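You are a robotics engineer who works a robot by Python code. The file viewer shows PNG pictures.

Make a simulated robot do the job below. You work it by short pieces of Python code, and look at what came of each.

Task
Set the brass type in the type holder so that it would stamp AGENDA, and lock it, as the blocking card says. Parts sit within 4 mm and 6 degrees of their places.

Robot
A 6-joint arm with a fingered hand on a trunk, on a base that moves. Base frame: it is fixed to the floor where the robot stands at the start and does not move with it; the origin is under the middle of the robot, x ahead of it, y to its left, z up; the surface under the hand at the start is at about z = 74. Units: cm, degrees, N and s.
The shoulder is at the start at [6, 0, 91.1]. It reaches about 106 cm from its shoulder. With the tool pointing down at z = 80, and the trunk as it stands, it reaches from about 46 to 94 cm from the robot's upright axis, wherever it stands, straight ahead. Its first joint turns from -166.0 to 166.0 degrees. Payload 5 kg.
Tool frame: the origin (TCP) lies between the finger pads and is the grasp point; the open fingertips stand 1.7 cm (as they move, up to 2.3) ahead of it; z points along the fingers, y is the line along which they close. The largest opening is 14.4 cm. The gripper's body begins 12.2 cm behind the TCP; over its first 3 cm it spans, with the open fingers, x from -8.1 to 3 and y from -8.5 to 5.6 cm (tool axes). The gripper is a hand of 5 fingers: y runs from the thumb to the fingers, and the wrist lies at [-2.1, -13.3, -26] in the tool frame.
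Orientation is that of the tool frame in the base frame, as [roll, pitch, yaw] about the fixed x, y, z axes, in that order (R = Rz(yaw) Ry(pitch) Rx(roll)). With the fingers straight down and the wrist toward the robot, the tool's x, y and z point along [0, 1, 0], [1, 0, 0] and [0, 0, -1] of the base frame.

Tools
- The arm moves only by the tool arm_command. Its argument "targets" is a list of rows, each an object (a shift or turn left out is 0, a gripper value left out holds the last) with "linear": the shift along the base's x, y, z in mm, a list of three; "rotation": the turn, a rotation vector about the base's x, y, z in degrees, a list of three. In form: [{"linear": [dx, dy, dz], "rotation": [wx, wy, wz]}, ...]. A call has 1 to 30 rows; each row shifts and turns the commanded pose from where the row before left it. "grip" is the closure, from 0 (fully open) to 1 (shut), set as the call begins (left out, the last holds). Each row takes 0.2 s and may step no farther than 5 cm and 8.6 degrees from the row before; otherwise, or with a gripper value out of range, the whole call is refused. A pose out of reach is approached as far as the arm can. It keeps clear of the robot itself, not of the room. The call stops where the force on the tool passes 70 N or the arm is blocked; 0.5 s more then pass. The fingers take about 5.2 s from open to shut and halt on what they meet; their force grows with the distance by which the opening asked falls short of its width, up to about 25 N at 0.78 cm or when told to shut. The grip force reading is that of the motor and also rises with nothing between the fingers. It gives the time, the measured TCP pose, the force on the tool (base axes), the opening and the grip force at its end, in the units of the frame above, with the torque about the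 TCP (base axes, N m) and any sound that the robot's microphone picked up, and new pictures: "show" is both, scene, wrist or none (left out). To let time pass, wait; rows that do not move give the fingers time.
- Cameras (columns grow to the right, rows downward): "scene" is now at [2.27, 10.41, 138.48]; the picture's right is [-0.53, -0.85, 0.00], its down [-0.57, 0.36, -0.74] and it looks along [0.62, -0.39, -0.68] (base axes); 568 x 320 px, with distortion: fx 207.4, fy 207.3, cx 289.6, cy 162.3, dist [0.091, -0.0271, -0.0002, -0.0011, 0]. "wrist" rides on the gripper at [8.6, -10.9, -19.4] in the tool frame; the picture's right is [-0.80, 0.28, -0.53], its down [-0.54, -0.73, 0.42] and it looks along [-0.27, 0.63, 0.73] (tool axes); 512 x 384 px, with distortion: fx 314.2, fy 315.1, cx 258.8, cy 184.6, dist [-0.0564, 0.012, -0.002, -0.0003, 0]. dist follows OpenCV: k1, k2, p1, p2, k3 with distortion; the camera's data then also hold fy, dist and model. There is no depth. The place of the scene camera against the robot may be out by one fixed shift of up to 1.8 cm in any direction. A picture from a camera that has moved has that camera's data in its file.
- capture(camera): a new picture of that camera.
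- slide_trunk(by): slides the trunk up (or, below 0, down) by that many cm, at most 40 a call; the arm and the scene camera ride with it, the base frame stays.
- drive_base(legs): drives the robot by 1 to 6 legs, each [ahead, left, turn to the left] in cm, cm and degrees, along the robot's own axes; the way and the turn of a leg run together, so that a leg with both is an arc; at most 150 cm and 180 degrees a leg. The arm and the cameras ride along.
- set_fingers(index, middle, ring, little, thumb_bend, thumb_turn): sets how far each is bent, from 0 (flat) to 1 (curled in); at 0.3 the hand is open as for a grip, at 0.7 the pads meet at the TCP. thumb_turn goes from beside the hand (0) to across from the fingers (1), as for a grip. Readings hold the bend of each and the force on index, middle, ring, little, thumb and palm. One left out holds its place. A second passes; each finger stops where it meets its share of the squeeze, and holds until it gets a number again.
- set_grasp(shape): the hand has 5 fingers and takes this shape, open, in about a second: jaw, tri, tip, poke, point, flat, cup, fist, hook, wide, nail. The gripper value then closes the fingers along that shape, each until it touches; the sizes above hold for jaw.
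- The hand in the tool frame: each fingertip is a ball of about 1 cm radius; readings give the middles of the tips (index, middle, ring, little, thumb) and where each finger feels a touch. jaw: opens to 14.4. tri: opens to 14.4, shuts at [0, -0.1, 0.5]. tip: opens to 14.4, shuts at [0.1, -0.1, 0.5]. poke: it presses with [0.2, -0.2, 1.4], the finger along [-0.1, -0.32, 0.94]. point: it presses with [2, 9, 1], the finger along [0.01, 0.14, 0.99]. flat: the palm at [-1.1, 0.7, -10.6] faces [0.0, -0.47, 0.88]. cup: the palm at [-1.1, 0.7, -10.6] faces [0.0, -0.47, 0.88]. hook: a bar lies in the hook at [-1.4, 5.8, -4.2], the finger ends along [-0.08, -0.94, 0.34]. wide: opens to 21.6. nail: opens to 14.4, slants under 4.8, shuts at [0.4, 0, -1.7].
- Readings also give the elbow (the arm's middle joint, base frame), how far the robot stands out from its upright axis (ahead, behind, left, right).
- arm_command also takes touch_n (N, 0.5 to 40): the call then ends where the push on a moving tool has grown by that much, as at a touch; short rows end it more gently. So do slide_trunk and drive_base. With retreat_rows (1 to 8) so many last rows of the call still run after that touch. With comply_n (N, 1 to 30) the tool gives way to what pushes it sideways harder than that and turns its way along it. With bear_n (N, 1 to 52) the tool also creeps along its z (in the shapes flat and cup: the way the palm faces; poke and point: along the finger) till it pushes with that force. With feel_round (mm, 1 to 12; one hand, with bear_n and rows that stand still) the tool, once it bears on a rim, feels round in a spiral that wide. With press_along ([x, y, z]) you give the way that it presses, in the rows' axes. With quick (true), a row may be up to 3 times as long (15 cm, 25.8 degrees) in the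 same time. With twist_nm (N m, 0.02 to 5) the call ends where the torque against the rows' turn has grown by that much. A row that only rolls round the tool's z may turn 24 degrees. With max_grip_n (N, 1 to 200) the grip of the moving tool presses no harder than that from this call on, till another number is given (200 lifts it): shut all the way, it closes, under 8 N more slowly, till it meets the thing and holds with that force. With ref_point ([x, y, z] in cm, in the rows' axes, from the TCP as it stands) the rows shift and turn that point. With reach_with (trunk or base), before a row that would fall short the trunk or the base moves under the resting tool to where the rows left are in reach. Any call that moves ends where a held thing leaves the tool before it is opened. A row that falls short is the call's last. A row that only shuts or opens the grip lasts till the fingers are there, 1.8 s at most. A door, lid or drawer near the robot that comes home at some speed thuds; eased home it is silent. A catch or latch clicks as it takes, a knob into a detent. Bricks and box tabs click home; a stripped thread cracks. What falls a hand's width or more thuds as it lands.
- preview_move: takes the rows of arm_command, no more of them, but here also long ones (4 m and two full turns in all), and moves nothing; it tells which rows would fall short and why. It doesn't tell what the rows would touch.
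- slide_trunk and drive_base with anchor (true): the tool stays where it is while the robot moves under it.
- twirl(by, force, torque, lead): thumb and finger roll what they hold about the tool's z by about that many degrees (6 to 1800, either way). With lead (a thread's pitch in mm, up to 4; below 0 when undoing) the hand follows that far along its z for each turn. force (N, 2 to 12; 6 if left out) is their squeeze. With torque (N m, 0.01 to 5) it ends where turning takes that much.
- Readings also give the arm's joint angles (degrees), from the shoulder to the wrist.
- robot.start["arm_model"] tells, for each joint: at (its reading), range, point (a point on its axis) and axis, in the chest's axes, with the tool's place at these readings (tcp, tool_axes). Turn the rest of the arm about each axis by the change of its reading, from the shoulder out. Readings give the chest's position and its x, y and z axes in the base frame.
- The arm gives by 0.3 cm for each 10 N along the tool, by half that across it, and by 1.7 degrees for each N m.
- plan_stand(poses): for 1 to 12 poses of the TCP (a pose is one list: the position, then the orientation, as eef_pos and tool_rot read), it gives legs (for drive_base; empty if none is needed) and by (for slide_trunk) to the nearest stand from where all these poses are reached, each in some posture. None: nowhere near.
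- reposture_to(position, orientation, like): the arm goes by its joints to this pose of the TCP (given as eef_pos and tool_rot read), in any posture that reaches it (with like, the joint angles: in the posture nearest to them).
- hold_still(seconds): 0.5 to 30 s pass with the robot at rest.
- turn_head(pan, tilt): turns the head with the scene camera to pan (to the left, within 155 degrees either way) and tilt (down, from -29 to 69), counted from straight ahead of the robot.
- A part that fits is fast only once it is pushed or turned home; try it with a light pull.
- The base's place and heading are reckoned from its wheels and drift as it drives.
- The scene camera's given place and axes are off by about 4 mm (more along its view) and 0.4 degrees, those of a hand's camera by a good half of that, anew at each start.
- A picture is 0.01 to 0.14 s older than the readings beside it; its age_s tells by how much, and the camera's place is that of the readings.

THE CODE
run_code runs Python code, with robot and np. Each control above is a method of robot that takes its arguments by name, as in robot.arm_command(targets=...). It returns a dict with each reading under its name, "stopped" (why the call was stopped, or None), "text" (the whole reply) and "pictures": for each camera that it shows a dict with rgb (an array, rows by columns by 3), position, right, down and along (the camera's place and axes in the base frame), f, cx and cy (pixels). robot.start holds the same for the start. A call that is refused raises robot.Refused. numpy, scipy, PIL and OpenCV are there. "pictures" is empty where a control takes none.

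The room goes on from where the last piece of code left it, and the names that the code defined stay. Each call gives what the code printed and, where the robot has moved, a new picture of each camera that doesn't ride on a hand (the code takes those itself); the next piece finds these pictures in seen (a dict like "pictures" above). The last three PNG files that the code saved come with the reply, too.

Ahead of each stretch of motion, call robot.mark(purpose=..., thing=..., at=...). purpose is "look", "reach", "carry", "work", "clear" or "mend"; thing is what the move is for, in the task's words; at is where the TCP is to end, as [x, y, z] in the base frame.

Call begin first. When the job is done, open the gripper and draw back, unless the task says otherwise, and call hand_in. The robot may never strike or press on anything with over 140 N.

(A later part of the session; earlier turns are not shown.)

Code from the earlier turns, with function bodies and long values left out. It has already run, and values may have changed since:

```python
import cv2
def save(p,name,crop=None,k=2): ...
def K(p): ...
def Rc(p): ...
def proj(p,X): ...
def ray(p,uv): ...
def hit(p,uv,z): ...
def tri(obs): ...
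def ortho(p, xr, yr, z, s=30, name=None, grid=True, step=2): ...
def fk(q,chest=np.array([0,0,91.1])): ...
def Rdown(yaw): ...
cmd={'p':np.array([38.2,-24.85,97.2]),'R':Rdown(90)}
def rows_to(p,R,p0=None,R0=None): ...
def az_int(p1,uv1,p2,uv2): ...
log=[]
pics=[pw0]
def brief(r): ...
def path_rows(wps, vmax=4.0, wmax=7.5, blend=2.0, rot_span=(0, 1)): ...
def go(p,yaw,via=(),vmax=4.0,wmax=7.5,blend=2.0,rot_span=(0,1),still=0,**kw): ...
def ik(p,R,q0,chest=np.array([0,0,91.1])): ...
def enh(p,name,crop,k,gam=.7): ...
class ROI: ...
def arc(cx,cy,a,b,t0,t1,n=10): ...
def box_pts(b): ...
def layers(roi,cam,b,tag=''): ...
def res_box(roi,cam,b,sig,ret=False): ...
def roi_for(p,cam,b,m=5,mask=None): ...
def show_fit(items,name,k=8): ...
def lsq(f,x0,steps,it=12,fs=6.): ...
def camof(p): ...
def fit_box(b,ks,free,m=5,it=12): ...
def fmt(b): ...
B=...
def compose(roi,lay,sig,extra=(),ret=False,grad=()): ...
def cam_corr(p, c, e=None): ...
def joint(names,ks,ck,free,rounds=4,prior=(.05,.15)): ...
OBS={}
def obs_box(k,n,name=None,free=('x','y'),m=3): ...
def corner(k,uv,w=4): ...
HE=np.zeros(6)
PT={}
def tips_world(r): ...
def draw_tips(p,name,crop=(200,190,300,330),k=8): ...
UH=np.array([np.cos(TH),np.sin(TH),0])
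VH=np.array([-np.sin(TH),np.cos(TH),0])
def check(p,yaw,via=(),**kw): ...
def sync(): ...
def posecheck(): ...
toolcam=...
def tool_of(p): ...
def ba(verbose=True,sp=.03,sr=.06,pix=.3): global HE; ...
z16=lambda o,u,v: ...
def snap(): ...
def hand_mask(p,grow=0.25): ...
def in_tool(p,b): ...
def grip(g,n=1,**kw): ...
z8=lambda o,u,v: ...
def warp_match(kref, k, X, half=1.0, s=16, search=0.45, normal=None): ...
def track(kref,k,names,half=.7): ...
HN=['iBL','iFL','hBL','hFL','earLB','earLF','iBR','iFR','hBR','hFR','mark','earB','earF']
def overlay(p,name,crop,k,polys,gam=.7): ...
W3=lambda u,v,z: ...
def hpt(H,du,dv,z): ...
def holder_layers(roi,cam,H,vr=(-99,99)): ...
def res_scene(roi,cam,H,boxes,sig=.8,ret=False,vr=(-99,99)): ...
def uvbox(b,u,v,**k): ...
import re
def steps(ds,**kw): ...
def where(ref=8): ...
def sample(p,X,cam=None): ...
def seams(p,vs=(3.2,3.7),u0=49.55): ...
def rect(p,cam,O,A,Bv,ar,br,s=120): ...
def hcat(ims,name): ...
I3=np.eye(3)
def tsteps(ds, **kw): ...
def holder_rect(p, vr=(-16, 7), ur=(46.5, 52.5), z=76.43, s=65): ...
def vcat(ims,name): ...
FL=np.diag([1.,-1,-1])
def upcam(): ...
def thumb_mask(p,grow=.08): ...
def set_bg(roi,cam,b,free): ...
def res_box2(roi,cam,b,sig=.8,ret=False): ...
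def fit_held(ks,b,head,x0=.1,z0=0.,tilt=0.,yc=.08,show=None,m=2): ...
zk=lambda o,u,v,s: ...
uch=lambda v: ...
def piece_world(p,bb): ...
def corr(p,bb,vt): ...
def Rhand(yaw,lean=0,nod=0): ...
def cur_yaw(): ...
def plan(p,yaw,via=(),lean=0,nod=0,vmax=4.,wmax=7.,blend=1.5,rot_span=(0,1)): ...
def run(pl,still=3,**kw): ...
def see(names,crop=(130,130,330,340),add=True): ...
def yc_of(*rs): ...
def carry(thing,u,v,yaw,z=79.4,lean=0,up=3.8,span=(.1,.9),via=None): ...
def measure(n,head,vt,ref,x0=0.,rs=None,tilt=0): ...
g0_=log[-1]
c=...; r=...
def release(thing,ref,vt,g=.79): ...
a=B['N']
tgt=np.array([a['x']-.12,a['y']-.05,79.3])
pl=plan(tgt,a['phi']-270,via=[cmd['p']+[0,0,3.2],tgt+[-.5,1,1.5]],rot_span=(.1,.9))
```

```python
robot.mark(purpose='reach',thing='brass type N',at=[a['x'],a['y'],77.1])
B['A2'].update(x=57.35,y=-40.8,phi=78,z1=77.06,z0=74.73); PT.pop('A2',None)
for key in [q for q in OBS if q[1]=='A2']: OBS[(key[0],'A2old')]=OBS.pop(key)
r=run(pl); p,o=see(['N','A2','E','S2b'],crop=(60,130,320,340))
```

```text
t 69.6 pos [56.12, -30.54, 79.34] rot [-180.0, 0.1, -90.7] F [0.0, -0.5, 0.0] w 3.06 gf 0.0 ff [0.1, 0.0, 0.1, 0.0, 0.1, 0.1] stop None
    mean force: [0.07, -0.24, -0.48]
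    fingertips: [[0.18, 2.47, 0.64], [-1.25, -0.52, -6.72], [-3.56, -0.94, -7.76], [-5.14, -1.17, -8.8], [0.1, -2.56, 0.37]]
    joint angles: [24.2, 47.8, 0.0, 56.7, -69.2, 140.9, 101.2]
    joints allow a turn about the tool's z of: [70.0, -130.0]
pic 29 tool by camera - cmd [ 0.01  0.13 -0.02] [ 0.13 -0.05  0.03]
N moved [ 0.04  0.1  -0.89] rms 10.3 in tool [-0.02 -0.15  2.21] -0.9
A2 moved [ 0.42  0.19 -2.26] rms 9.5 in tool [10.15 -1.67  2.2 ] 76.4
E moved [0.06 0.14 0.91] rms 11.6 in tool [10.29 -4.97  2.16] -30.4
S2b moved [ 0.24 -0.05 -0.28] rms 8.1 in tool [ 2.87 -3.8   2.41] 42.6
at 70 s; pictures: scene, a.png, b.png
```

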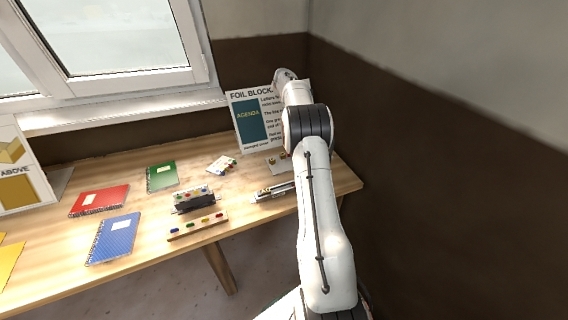

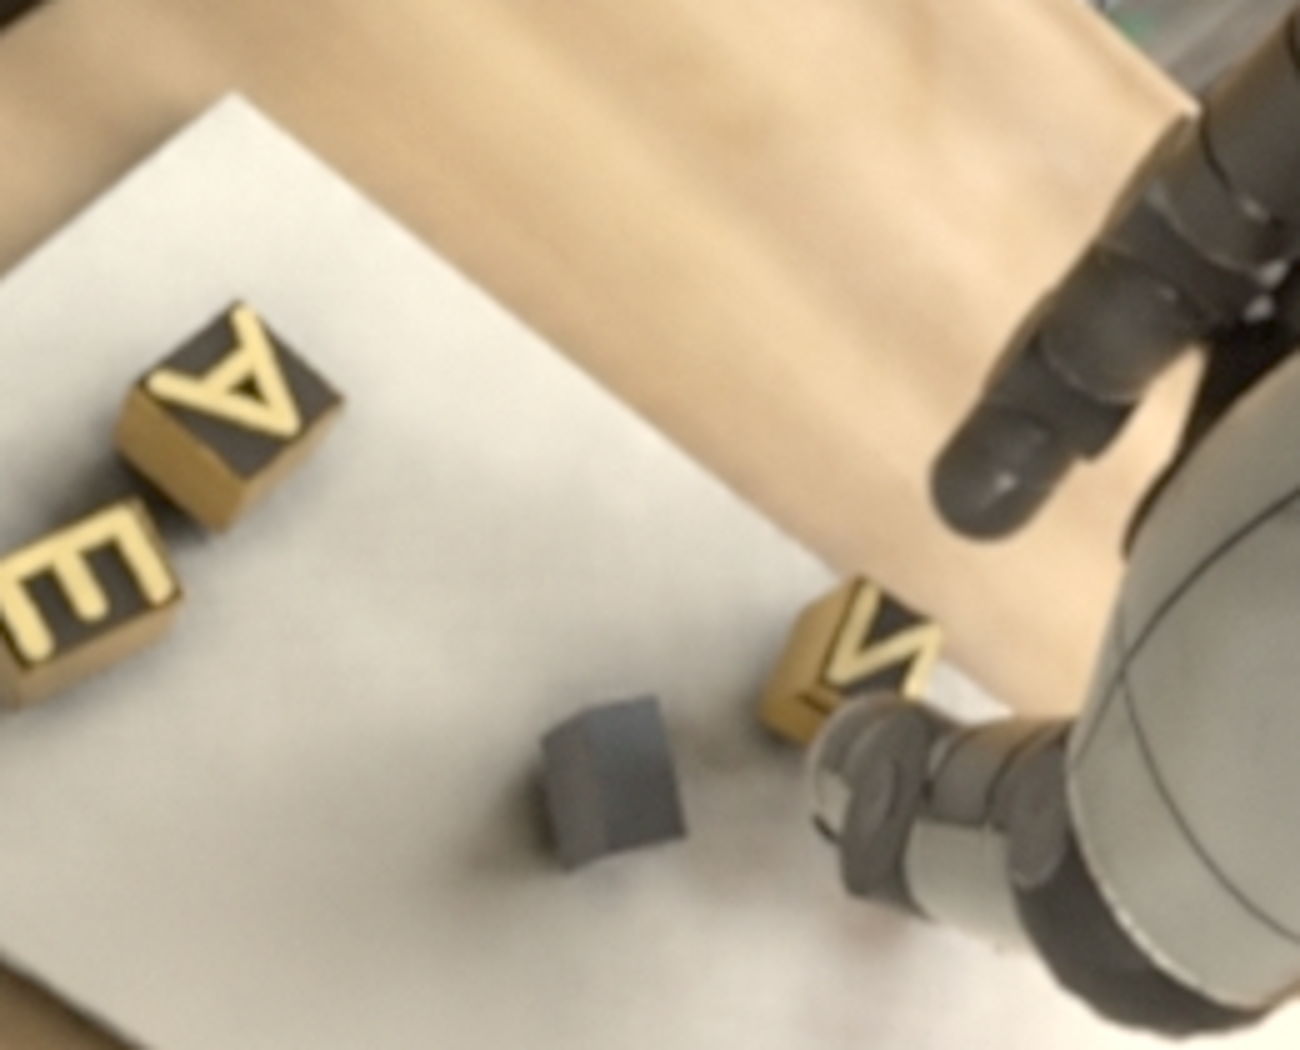

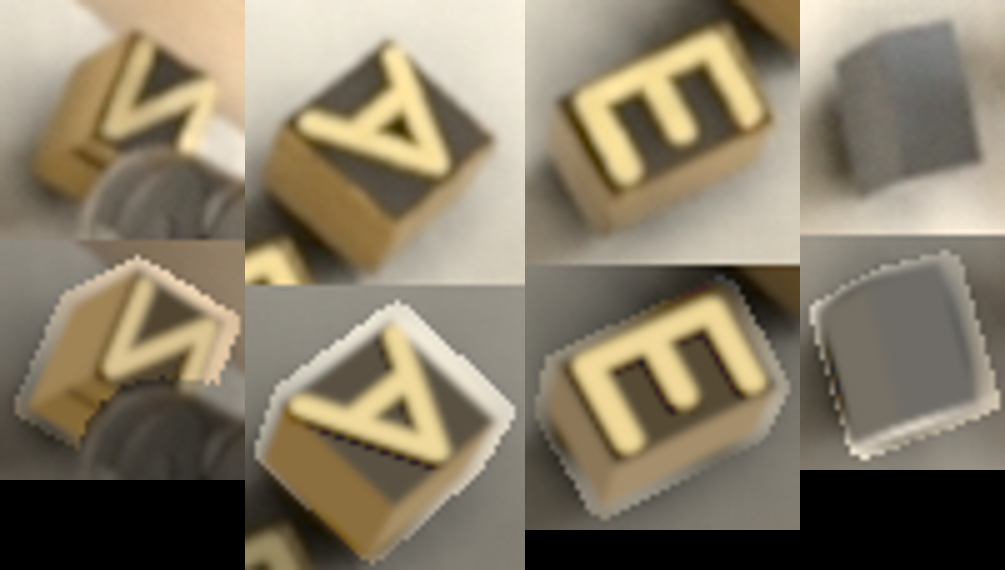

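```python
B['A2'].update(x=57.72,y=-40.74,phi=75.5)
def pick(n,head,d,others=(),force=9,zlim=(-.3,.22)):
    dz=d[2]
    r=tsteps([(d[0],d[1],dz*.27,d[3]),(0,0,dz*.32),(0,0,dz*.27),(0,0,dz*.14),(0,0,0)],touch_n=6)
    p,o=see([n]+list(others)); X,ya=in_tool(p,o[n])
    if not r['stopped'] and abs(X[0])<.4 and abs(X[1])<.3 and zlim[0]<X[2]<zlim[1] and abs(ya)<5:
        r=grip(1.0,max_grip_n=force); p=snap(); k=len(pics)-1; fit_held([k],B[n],head,X[0],0,yc=yc_of(r),show='c.png',tilt=0)
    else: print('NOT CLOSED')
    return r
g0_=pick('N',1,(-.1,-.12,-2.22,-.4),['E'])
```

```text
t 71.0 pos [56.52, -30.33, 77.02] rot [-180.0, 0.0, -91.0] F [0.0, -1.0, 0.0] w 3.06 gf 0.1 ff [0.0, 0.1, 0.1, 0.0, 0.0, 0.0] stop None
    fingertips: [[0.18, 2.47, 0.64], [-1.25, -0.52, -6.72], [-3.56, -0.94, -7.76], [-5.14, -1.17, -8.8], [0.1, -2.56, 0.37]]
    joint angles: [24.1, 49.3, 0.0, 57.4, -66.2, 137.4, 104.9]
    joints allow a turn about the tool's z of: [70.0, -130.0]
pic 30 tool by camera - cmd [0.   0.05 0.04] [ 0.12  0.08 -0.06]
N moved [-0.07 -0.06 -1.16] rms 9.6 in tool [0.16 0.07 0.05] -0.7
E moved [-0.06 -0.    0.87] rms 14.1 in tool [10.4  -4.83 -0.  ] -30.0
t 72.5 pos [56.53, -30.33, 77.04] rot [-180.0, 0.0, -91.0] F [0.1, 0.0, -0.1] w 1.47 gf 9.0 ff [8.3, 0.0, 0.0, 0.0, 8.4, 0.0] stop None
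    mean force: [0.02, -0.36, 0.36]
    fingertips: [[0.17, 1.7, 0.62], [-1.22, -0.63, -7.6], [-3.53, -0.97, -8.63], [-5.07, -0.98, -9.47], [0.09, -2.17, 0.34]]
    touch: [[0.01, 0.9, 0.66], -, -, -, [0.03, -1.2, 0.45]]
    joint angles: [24.1, 49.2, 0.0, 57.4, -66.1, 137.4, 104.9]
    joints allow a turn about the tool's z of: [70.0, -130.0]
pic 31 tool by camera - cmd [0.01 0.04 0.06] [ 0.14  0.05 -0.03]
held: top [ 0.17 -0.17  0.08] bottom [ 0.23 -0.17  2.41] yaw off 1.0 tilt 1.6 -0.1 rms 7.2
at 72 s; pictures: scene, a.png, b.png, c.png
```

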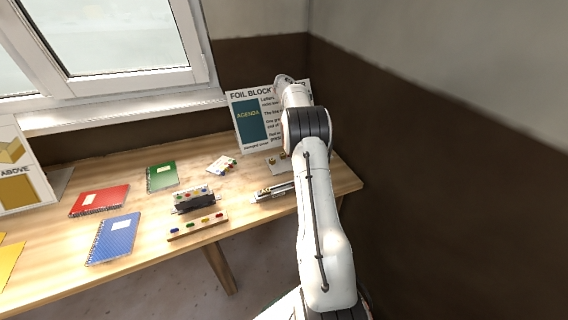

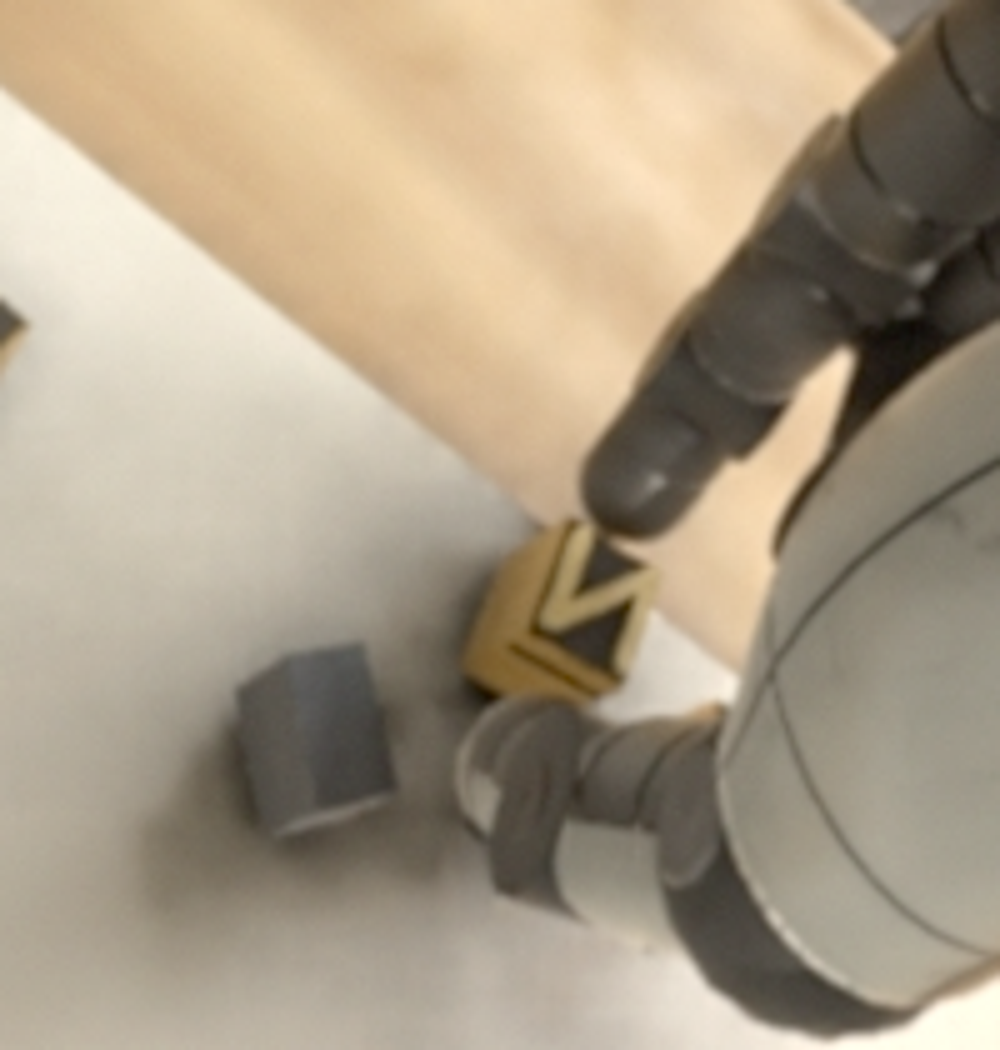

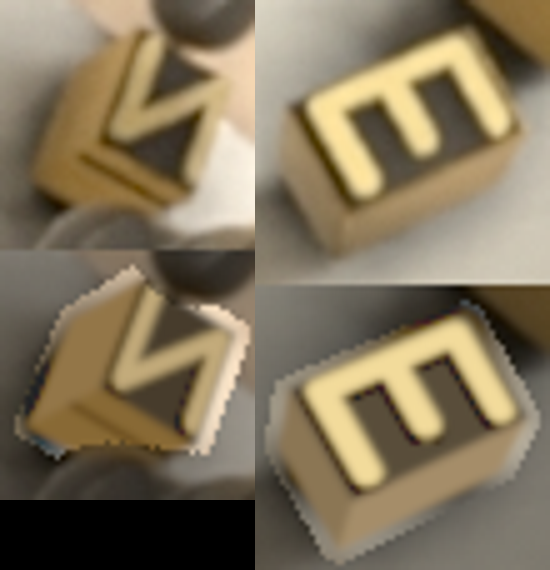

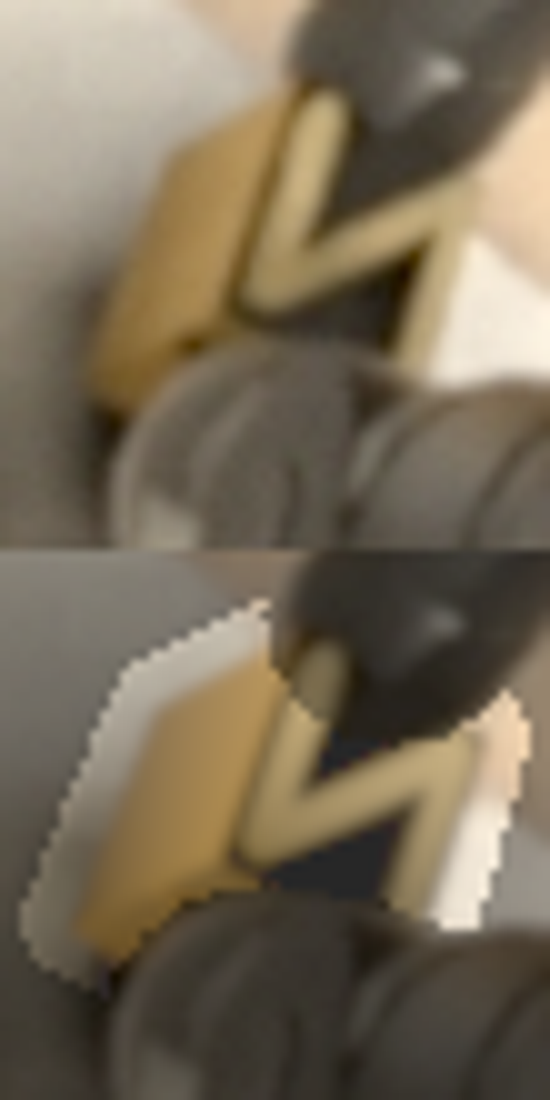

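```python
r=carry('brass type N',49.68,-3.4,80.4)
bb,c=measure('N',1,-2.9,8,.17,[g0_,r]); enh(pics[-1],'c.png',(100,150,420,384),4,.8)
```

```text
26 rows; every row is in reach | q end [ 21. -13. 139.  16.  22. -35.] max step [ 2.  4.  6. 17.  7. 24.] min q5 22.0 wall gap [21.27  8.18]
t 79.0 pos [48.79, -10.93, 79.42] rot [180.0, 0.2, 80.2] F [-0.7, -0.4, 0.2] w 1.47 gf 9.0 ff [8.0, 0.0, 0.1, 0.0, 8.1, 0.1] stop None
    mean force: [0.07, 0.28, -0.62]
    fingertips: [[0.17, 1.7, 0.62], [-1.18, -0.34, -8.33], [-3.56, -0.62, -9.35], [-5.33, -0.78, -10.08], [0.07, -2.01, 0.38]]
    touch: [[0.12, 0.92, 0.58], -, -, -, [0.07, -1.25, 0.35]]
    joint angles: [20.1, -13.2, 0.0, 139.4, 14.3, 21.1, -32.4]
    joints allow a turn about the tool's z of: [0.0, 0.0]
pic 32 tool by camera - cmd [ 0.18  0.21 -0.08] [-0.06 -0.05 -0.22]
iBL 0.76 [-1.8 -0.2]; iFL 0.79 [-1.6  0.9]; hBL 0.8 [-0.4  1.1]; hFL 0.75 [4.  3.2]; earLB 0.91 [-1.   0.9]; earLF 0.95 [-0.8  0.8]; 
tool u,v,z 49.89 -3.17 79.37 yaw 80.2
yc -0.16
held: top [ 0.19 -0.15  0.12] bottom [ 0.31 -0.38  2.44] yaw off -0.1 tilt 3.2 5.7 rms 12.9
piece bottom: du -0.06 v -2.85 left face v -1.95 right -3.88 z 76.93 yaw -0.5 | tool z 79.37
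corr [ 0.06 -0.05  0.51 76.93]
at 79 s; pictures: scene, a.png, b.png, c.png
```

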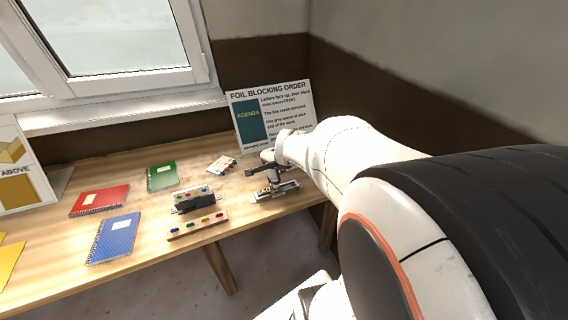

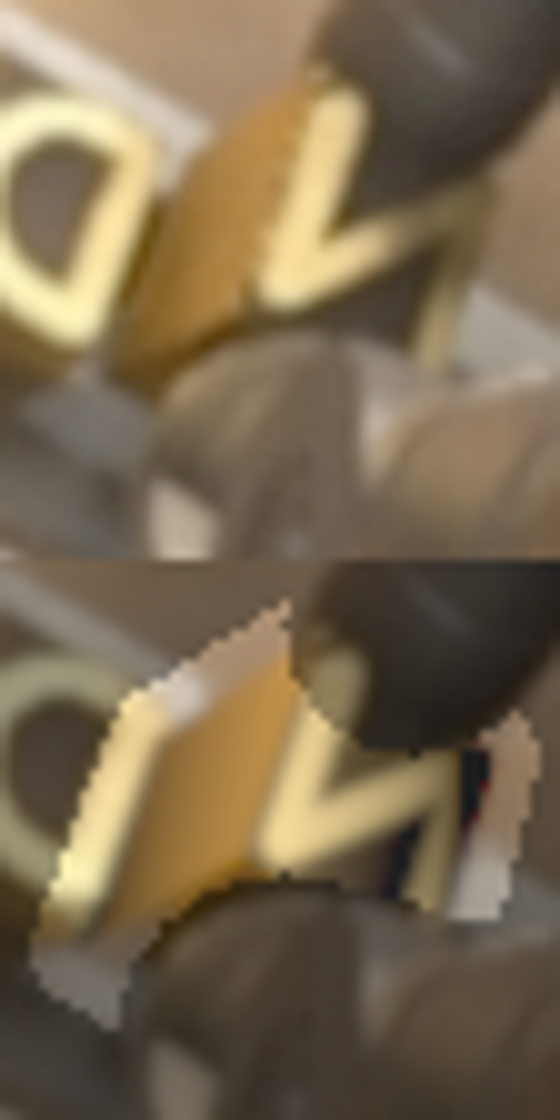

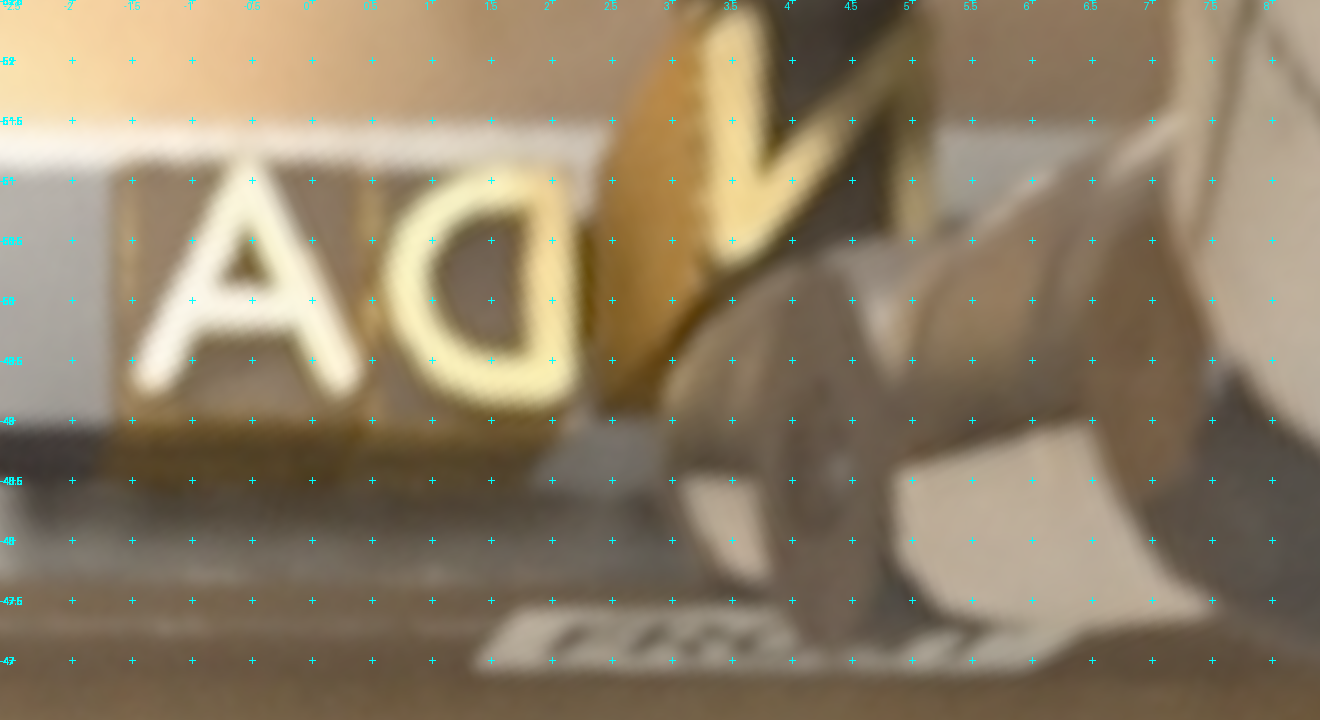

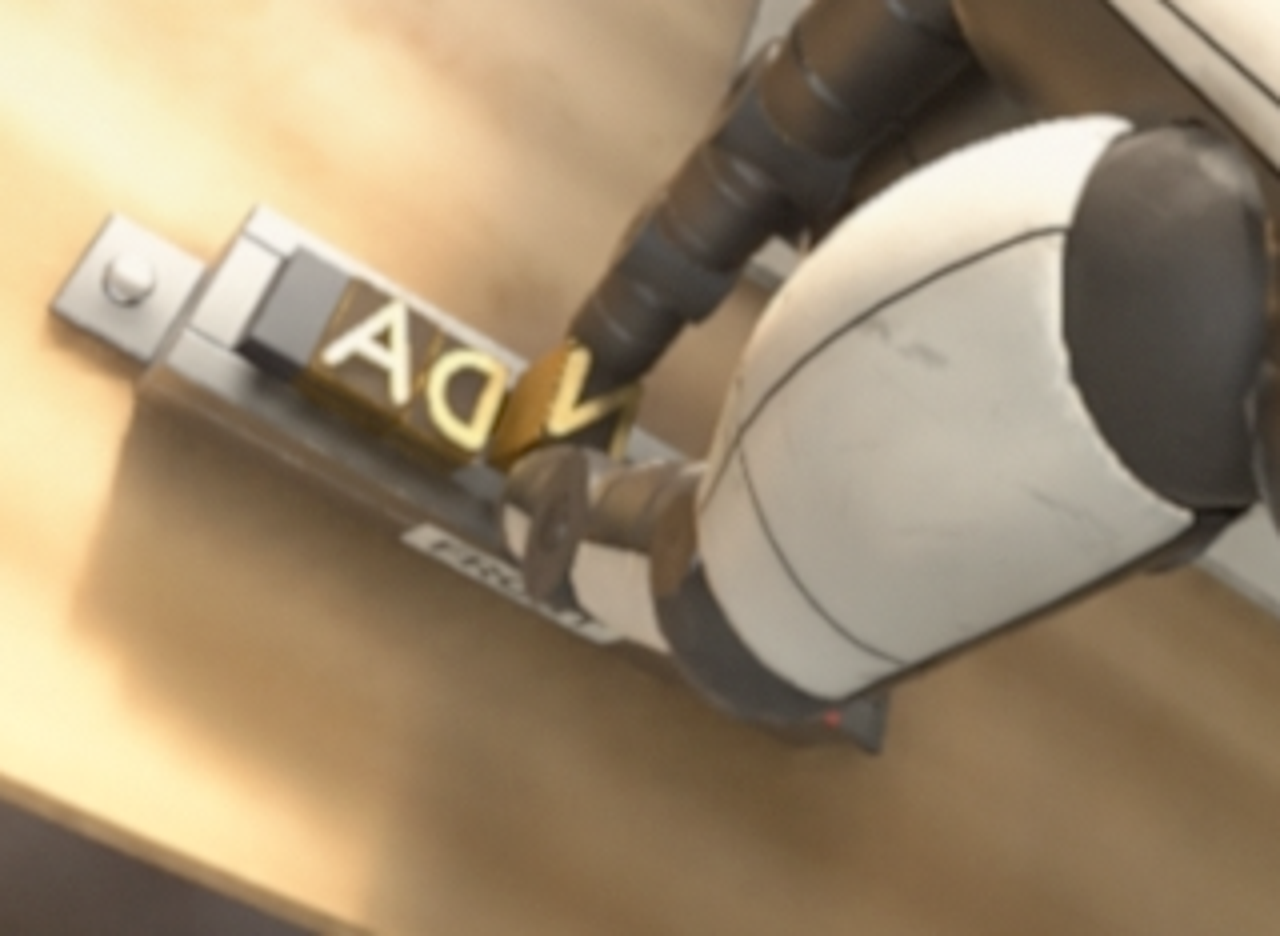

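```python
k=32
for n in ('iBL','iFL','hFL','hBL'): OBS.pop((k,n),None)
for n in ('coverBL','coverTR'):
    uv=proj(camof(pics[k]),PT[n])[0]
    if 6<uv[1]<378: OBS[(k,n)]=corner(k,uv); print(n,OBS[(k,n)]-uv)
ba(False,sp=.07,sr=.1,pix=.35); t,R=tool_of(pics[k]); print(t@UH,t@VH,t[2],seams(pics[k]))
def mask_left(p,vmin):
    m=p['free'].astype('uint8'); P=[W3(u,v,z) for u in (48.5,50.7) for v in (vmin,3) for z in (77.58,)]
    cv2.fillConvexPoly(m,cv2.convexHull(np.round(proj(camof(p),P)).astype('int32')),0); p['free']=m>0
mask_left(pics[k],-1.85)
def fit_held(ks,b,head,x0=.1,z0=0.,tilt=0.,yc=.08,show=None,m=2,sty=.6):
    uc=upcam(); h=b['z1']-b['z0']
    bb={**b,'x':x0,'y':-yc,'z1':-z0,'z0':-z0-h,'phi':-90*head,'tx':tilt*head,'ty':0}
    for mm in (3,m,m):
        rois=[roi_for(pics[k],uc,bb,mm+2,pics[k]['free']) for k in ks]
        for q,k in zip(rois,ks): set_bg(q,uc,bb,pics[k]['free'])
        mk=lambda x:{**bb,'x':x[0],'y':x[1],'z1':x[2],'z0':x[2]-h,'phi':x[3],'tx':x[4],'ty':x[5]}
        f=lambda x: np.concatenate([res_box2(q,uc,mk(x),.8) for q in rois]+[np.repeat([(x[1]+yc)/.02*3,x[5]/sty*3],200)])
        x,rr=lsq(f,[bb[q] for q in ('x','y','z1','phi','tx','ty')],[.01]*3+[.3]*3,15); bb=mk(x)
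    P=box_pts(bb)[0]@FL
    print('held: top',P[4:].mean(0),'bottom',P[:4].mean(0),'yaw off',round(bb['phi']+90*head,1),'tilt',round(bb['tx']*head,1),round(bb['ty'],1),'rms',rr.std().round(1))
    it=[(q,res_box2(q,uc,bb,.8,True)) for q in rois]
    if show: show_fit(it,show,10)
    return bb,it
bb,_=fit_held([k],B['N'],1,.17,.08,yc=-.16,show='a.png'); print(np.array(corr(pics[k],bb,-2.9)))
hcat([rect(pics[q],cam_corr(toolcam,HE),np.array([0,0,.08]),I3[0],I3[1],(-1.5,2.5),(-3,2),s=150) for q in (31,32)],'b.png')
```

```text
coverBL [-0.3  -0.12]
49.88431196908848 -3.1728853419599927 79.36485006597982 [48.53 50.7 ]
held: top [ 0.2  -0.15  0.03] bottom [ 0.28 -0.17  2.36] yaw off -0.3 tilt 1.9 0.4 rms 13.4
piece bottom: du 0.143 v -2.89 left face v -1.99 right -3.88 z 77.0 yaw -0.8 | tool z 79.36
[-0.14 -0.    0.77 77.  ]
at 79 s; pictures: a.png, b.png
```

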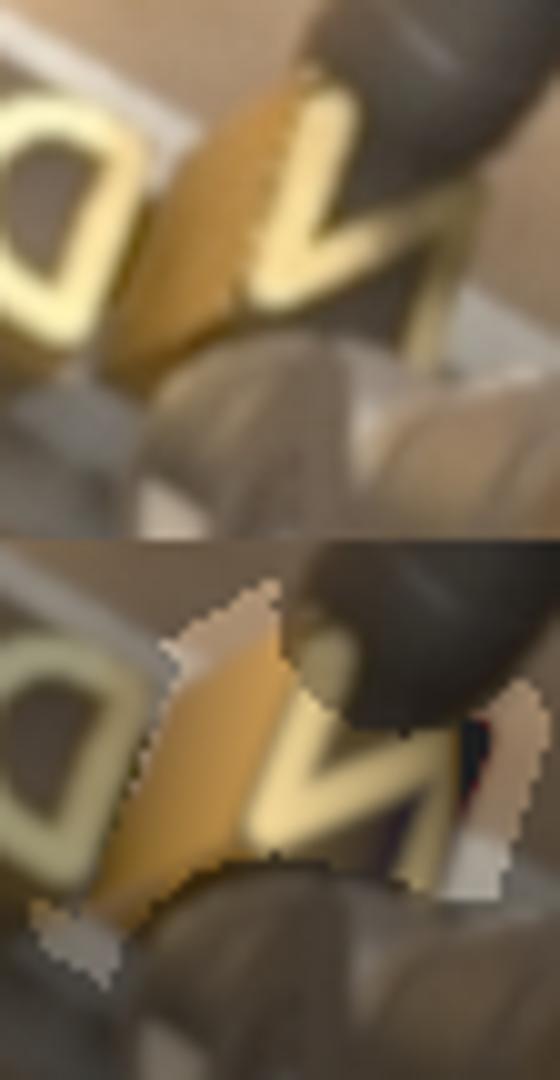

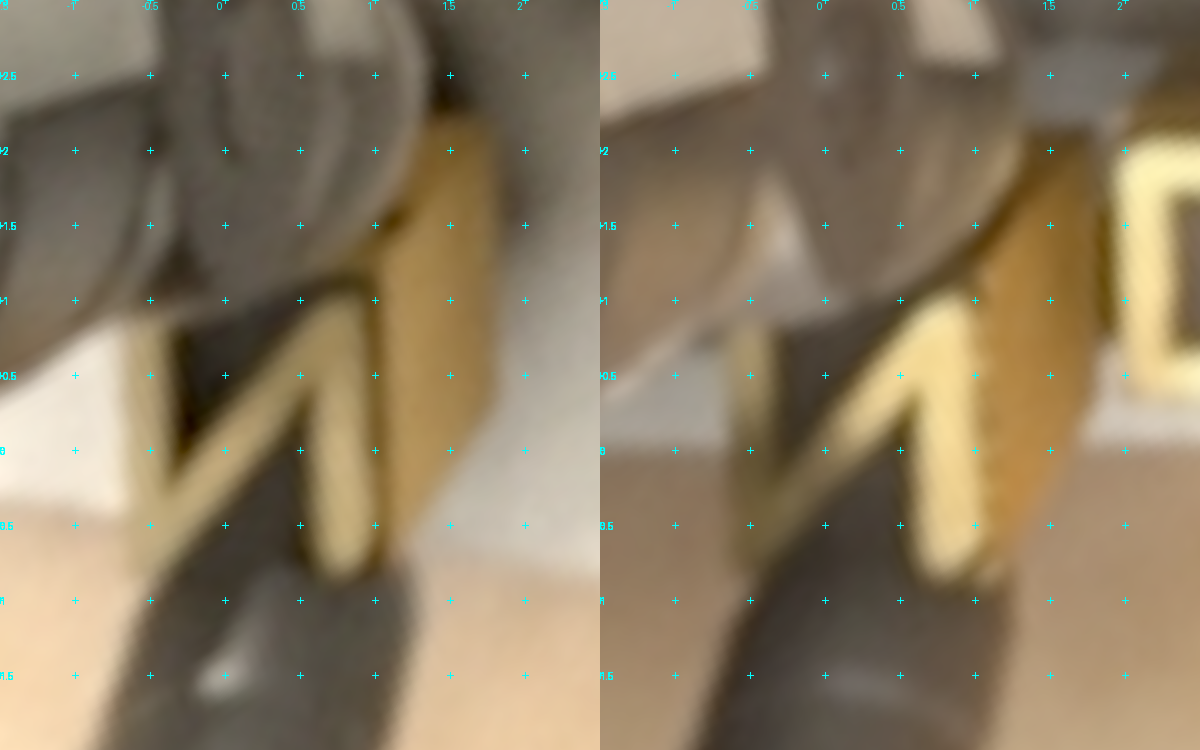

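```python
o=(100,150)
OBS[(32,'hBL')]=zk(o,255,203,4); OBS[(32,'hFL')]=zk(o,163,361,4)
HN=[n for n in HN if n not in('iBL','iFL')]
for n,(u,v,z) in dict(seamB=(50.7,3.9,76.43),lab1=(47.55,-1.9,75.7),lab2=(47.55,-6.5,75.5)).items():
    OBS[(32,n)]=proj(camof(pics[32]),W3(u,v,z))[0]; PT[n]=W3(u,v,z)
HN+=['seamB','lab1']
def where(ref=8):
    p=snap(); k=len(pics)-1; track(ref,k,HN)
    if cur_yaw()>0:
        for n in ('coverBL','coverTR','coverBR'):
            uv=proj(camof(p),PT[n])[0]
            if 6<uv[1]<378 and 6<uv[0]<505 and p['free'][int(uv[1])+6,int(uv[0])]: OBS[(k,n)]=corner(k,uv)
    ba(False,sp=.07,sr=.1,pix=.35)
    t,R=tool_of(p); print('tool u,v,z',round(t@UH,2),round(t@VH,2),round(t[2],2),'yaw',round(np.degrees(np.arctan2(R[0,1],-R[1,1])),1)); return p
r=steps([(-.2,0,-.2,-.6),(0,0,-.22),(0,0,0),(0,0,0)])
p=where(32); print(seams(p)); print(np.array(corr(p,bb,-2.9))); vcat([holder_rect(p,(-7,4),s=120)],'b.png')
```

```text
t 80.2 pos [48.53, -10.84, 78.91] rot [179.9, 0.2, 79.6] F [0.5, -0.3, 0.0] w 1.47 gf 8.9 ff [8.2, 0.1, 0.0, 0.0, 8.0, 0.0] stop None
    mean force: [-0.05, -0.35, -0.78]
    fingertips: [[0.17, 1.7, 0.62], [-1.18, -0.34, -8.33], [-3.56, -0.62, -9.35], [-5.33, -0.78, -10.08], [0.07, -2.01, 0.38]]
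    touch: [[0.09, 0.88, 0.52], -, -, -, [0.08, -1.22, 0.37]]
    joint angles: [19.8, -13.2, 0.0, 140.1, 13.8, 20.1, -30.8]
    joints allow a turn about the tool's z of: [0.0, 0.0]
pic 33 tool by camera - cmd [ 0.25  0.25 -0.05] [-0.21 -0.02 -0.12]
hBL 0.97 [1.  0.5]; hFL 0.96 [0.9 0.8]; earLB 0.96 [1.  0.6]; earLF 0.98 [0.9 0.6]; seamB 0.98 [0.9 0.6]; lab1 0.97 [1.1 0.6]; 
tool u,v,z 49.69 -3.06 78.94 yaw 79.7
[48.54 50.71]
piece bottom: du -0.053 v -2.78 left face v -1.86 right -3.77 z 76.58 yaw -1.2 | tool z 78.94
[ 0.06 -0.12  1.23 76.58]
at 80 s; pictures: scene, b.png
```

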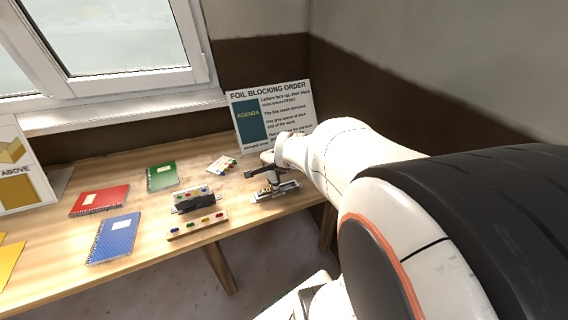

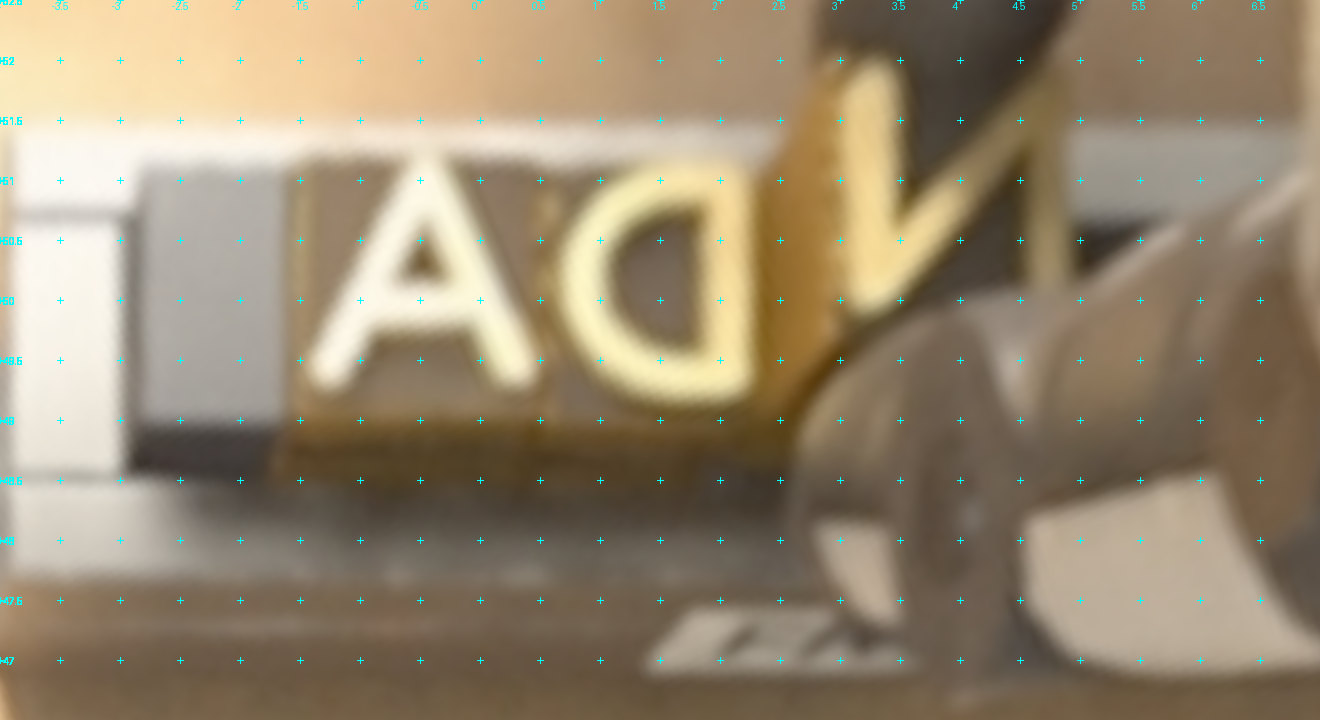

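```python
r=steps([(-.02,-.02,-.15),(0,0,-.3),(0,.04,-.25),(0,.1,-.17),(0,0,0),(0,0,0)],touch_n=6)
p=where(32); t,R=tool_of(p)
if not r['stopped'] and t[2]<78.25:
    p=release('brass type N',32,-1.5)
else: vcat([holder_rect(p,(-7,4),s=120)],'b.png')
```

```text
t 81.6 pos [48.51, -10.81, 78.07] rot [179.9, 0.2, 79.6] F [0.2, -0.1, 0.1] w 1.46 gf 8.7 ff [10.0, 0.1, 0.1, 0.1, 8.5, 0.1] stop None
    mean force: [0.62, -0.02, -0.15]
    fingertips: [[0.17, 1.7, 0.62], [-1.18, -0.34, -8.33], [-3.56, -0.62, -9.35], [-5.33, -0.78, -10.08], [0.07, -2.01, 0.38]]
    touch: [[0.06, 1.07, 0.76], -, -, -, [0.12, -1.03, 0.46]]
    joint angles: [19.8, -12.5, 0.0, 140.8, 16.0, 18.5, -32.3]
    joints allow a turn about the tool's z of: [0.0, 0.0]
pic 34 tool by camera - cmd [0.2  0.14 0.06] [-0.22 -0.11 -0.22]
hBL 0.98 [ 1.1 -0.1]; hFL 0.95 [0.8 0.3]; earLB 0.99 [ 1.2 -0.1]; earLF 0.97 [ 0.8 -0.2]; seamB 0.98 [1. 0.]; lab1 0.96 [0.5 0.3]; 
tool u,v,z 49.64 -3.05 78.14 yaw 79.7
t 83.1 pos [48.47, -10.8, 78.05] rot [179.9, 0.2, 79.6] F [-0.3, -0.3, 0.1] w 3.15 gf 0.0 ff [0.0, 0.1, 0.0, 0.1, 0.0, 0.0] stop None
    mean force: [0.25, -0.24, 0.16]
    fingertips: [[0.1, 2.68, 0.58], [-1.16, -0.46, -7.11], [-3.5, -0.96, -7.96], [-5.2, -1.07, -9.01], [-0.1, -2.72, 0.43]]
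    joint angles: [19.8, -12.5, 0.0, 140.8, 16.0, 18.5, -32.3]
    joints allow a turn about the tool's z of: [0.0, 0.0]
pic 35 tool by camera - cmd [0.15 0.15 0.04] [-0.18 -0.05 -0.24]
hBL 0.98 [1. 0.]; hFL 0.95 [0.8 0.5]; earLB 0.98 [1.1 0.1]; earLF 0.96 [ 0.8 -0.1]; seamB 0.98 [0.9 0.2]; lab1 0.94 [0.5 0.3]; 
tool u,v,z 49.6 -3.05 78.13 yaw 79.7
at 83 s; pictures: scene, b.png
```

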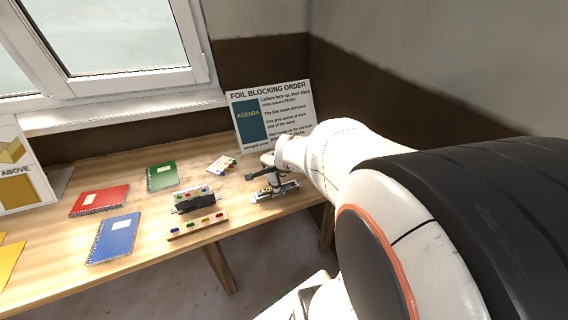

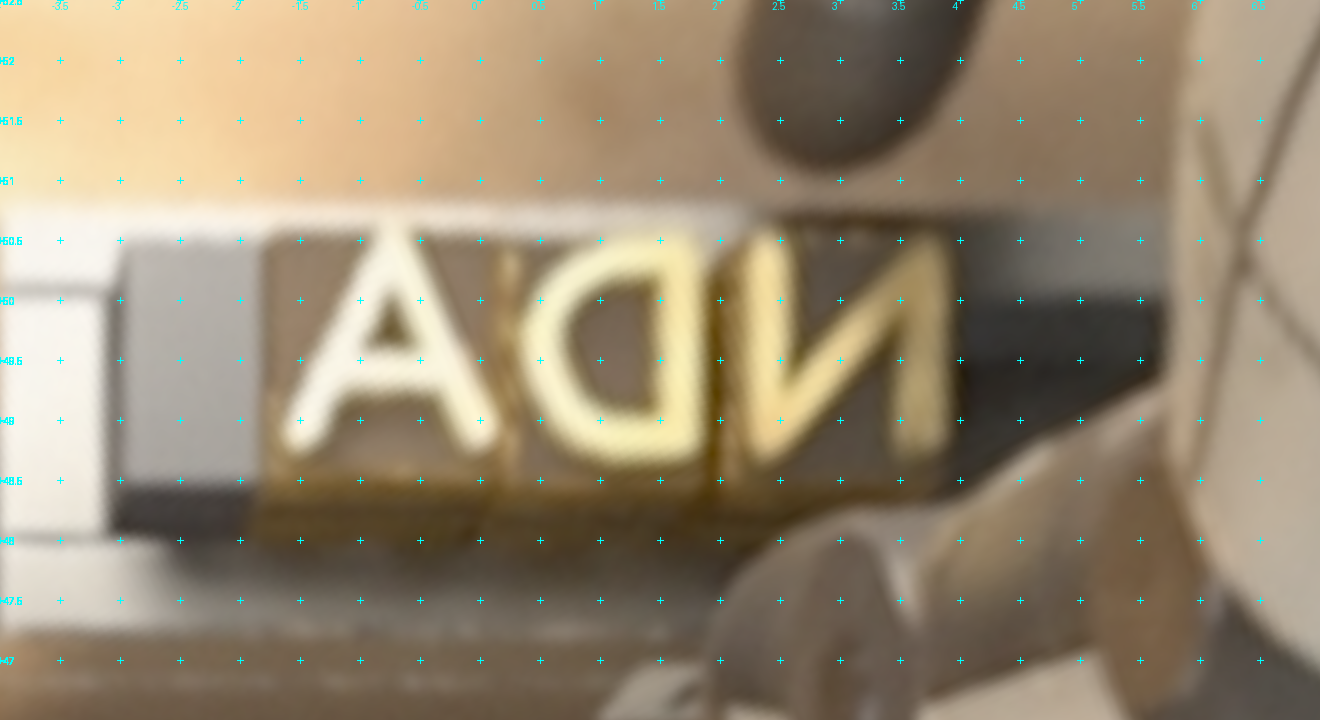

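```python
def reach(n,yaw,thing,off=(-.1,-.05),span=(.08,.85),lean=0,z=79.3,pre=(-.5,1.5,1.5),go_=True,**kw):
    a=B[n]; tgt=np.array([a['x']+off[0],a['y']+off[1],z])
    pl=plan(tgt,yaw,via=[cmd['p']+[0,0,3.2],tgt+pre],rot_span=span,wmax=8.2,lean=lean)
    if go_:
        robot.mark(purpose='reach',thing=thing,at=[float(a['x']),float(a['y']),77.1]); return run(pl,**kw)
r=reach('A2',B['A2']['phi']-90,'brass type A',span=(.08,.75))
p,o=see(['A2','E','S2b'],crop=(60,130,320,384))
```

```text
18 rows; every row is in reach | q end [ 27.  30.  86. -62.  73.  77.] max step [ 3.  4.  5. 14.  6. 20.] min q5 18.0 wall gap [17.22  1.83]
t 87.9 pos [57.77, -40.79, 79.15] rot [-179.9, 0.0, -14.5] F [-0.4, 0.3, 0.8] w 3.12 gf 0.0 ff [0.1, 0.0, 0.1, 0.1, 0.1, 0.1] stop None
    mean force: [0.13, 0.0, -0.19]
    fingertips: [[0.08, 2.49, 0.63], [-1.24, -0.48, -6.85], [-3.43, -0.99, -7.87], [-5.29, -1.24, -8.82], [-0.1, -2.72, 0.43]]
    joint angles: [27.2, 30.0, 0.0, 86.3, -62.0, 72.9, 76.8]
    joints allow a turn about the tool's z of: [70.0, -50.0]
pic 36 tool by camera - cmd [ 0.22 -0.07 -0.23] [-0.04  0.04 -0.12]
A2 moved [ 0.05 -0.09  0.95] rms 10.2 in tool [-0.08 -0.01  2.01] 1.1
E moved [ 0.05 -0.1   0.87] rms 14.9 in tool [ 3.16 -0.66  1.98] 73.4
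S2b moved [ 0.04 -0.19 -2.84] rms 8.8 in tool [ 0.02 -7.63  2.2 ] -36.0
at 88 s; pictures: scene, a.png, b.png
```

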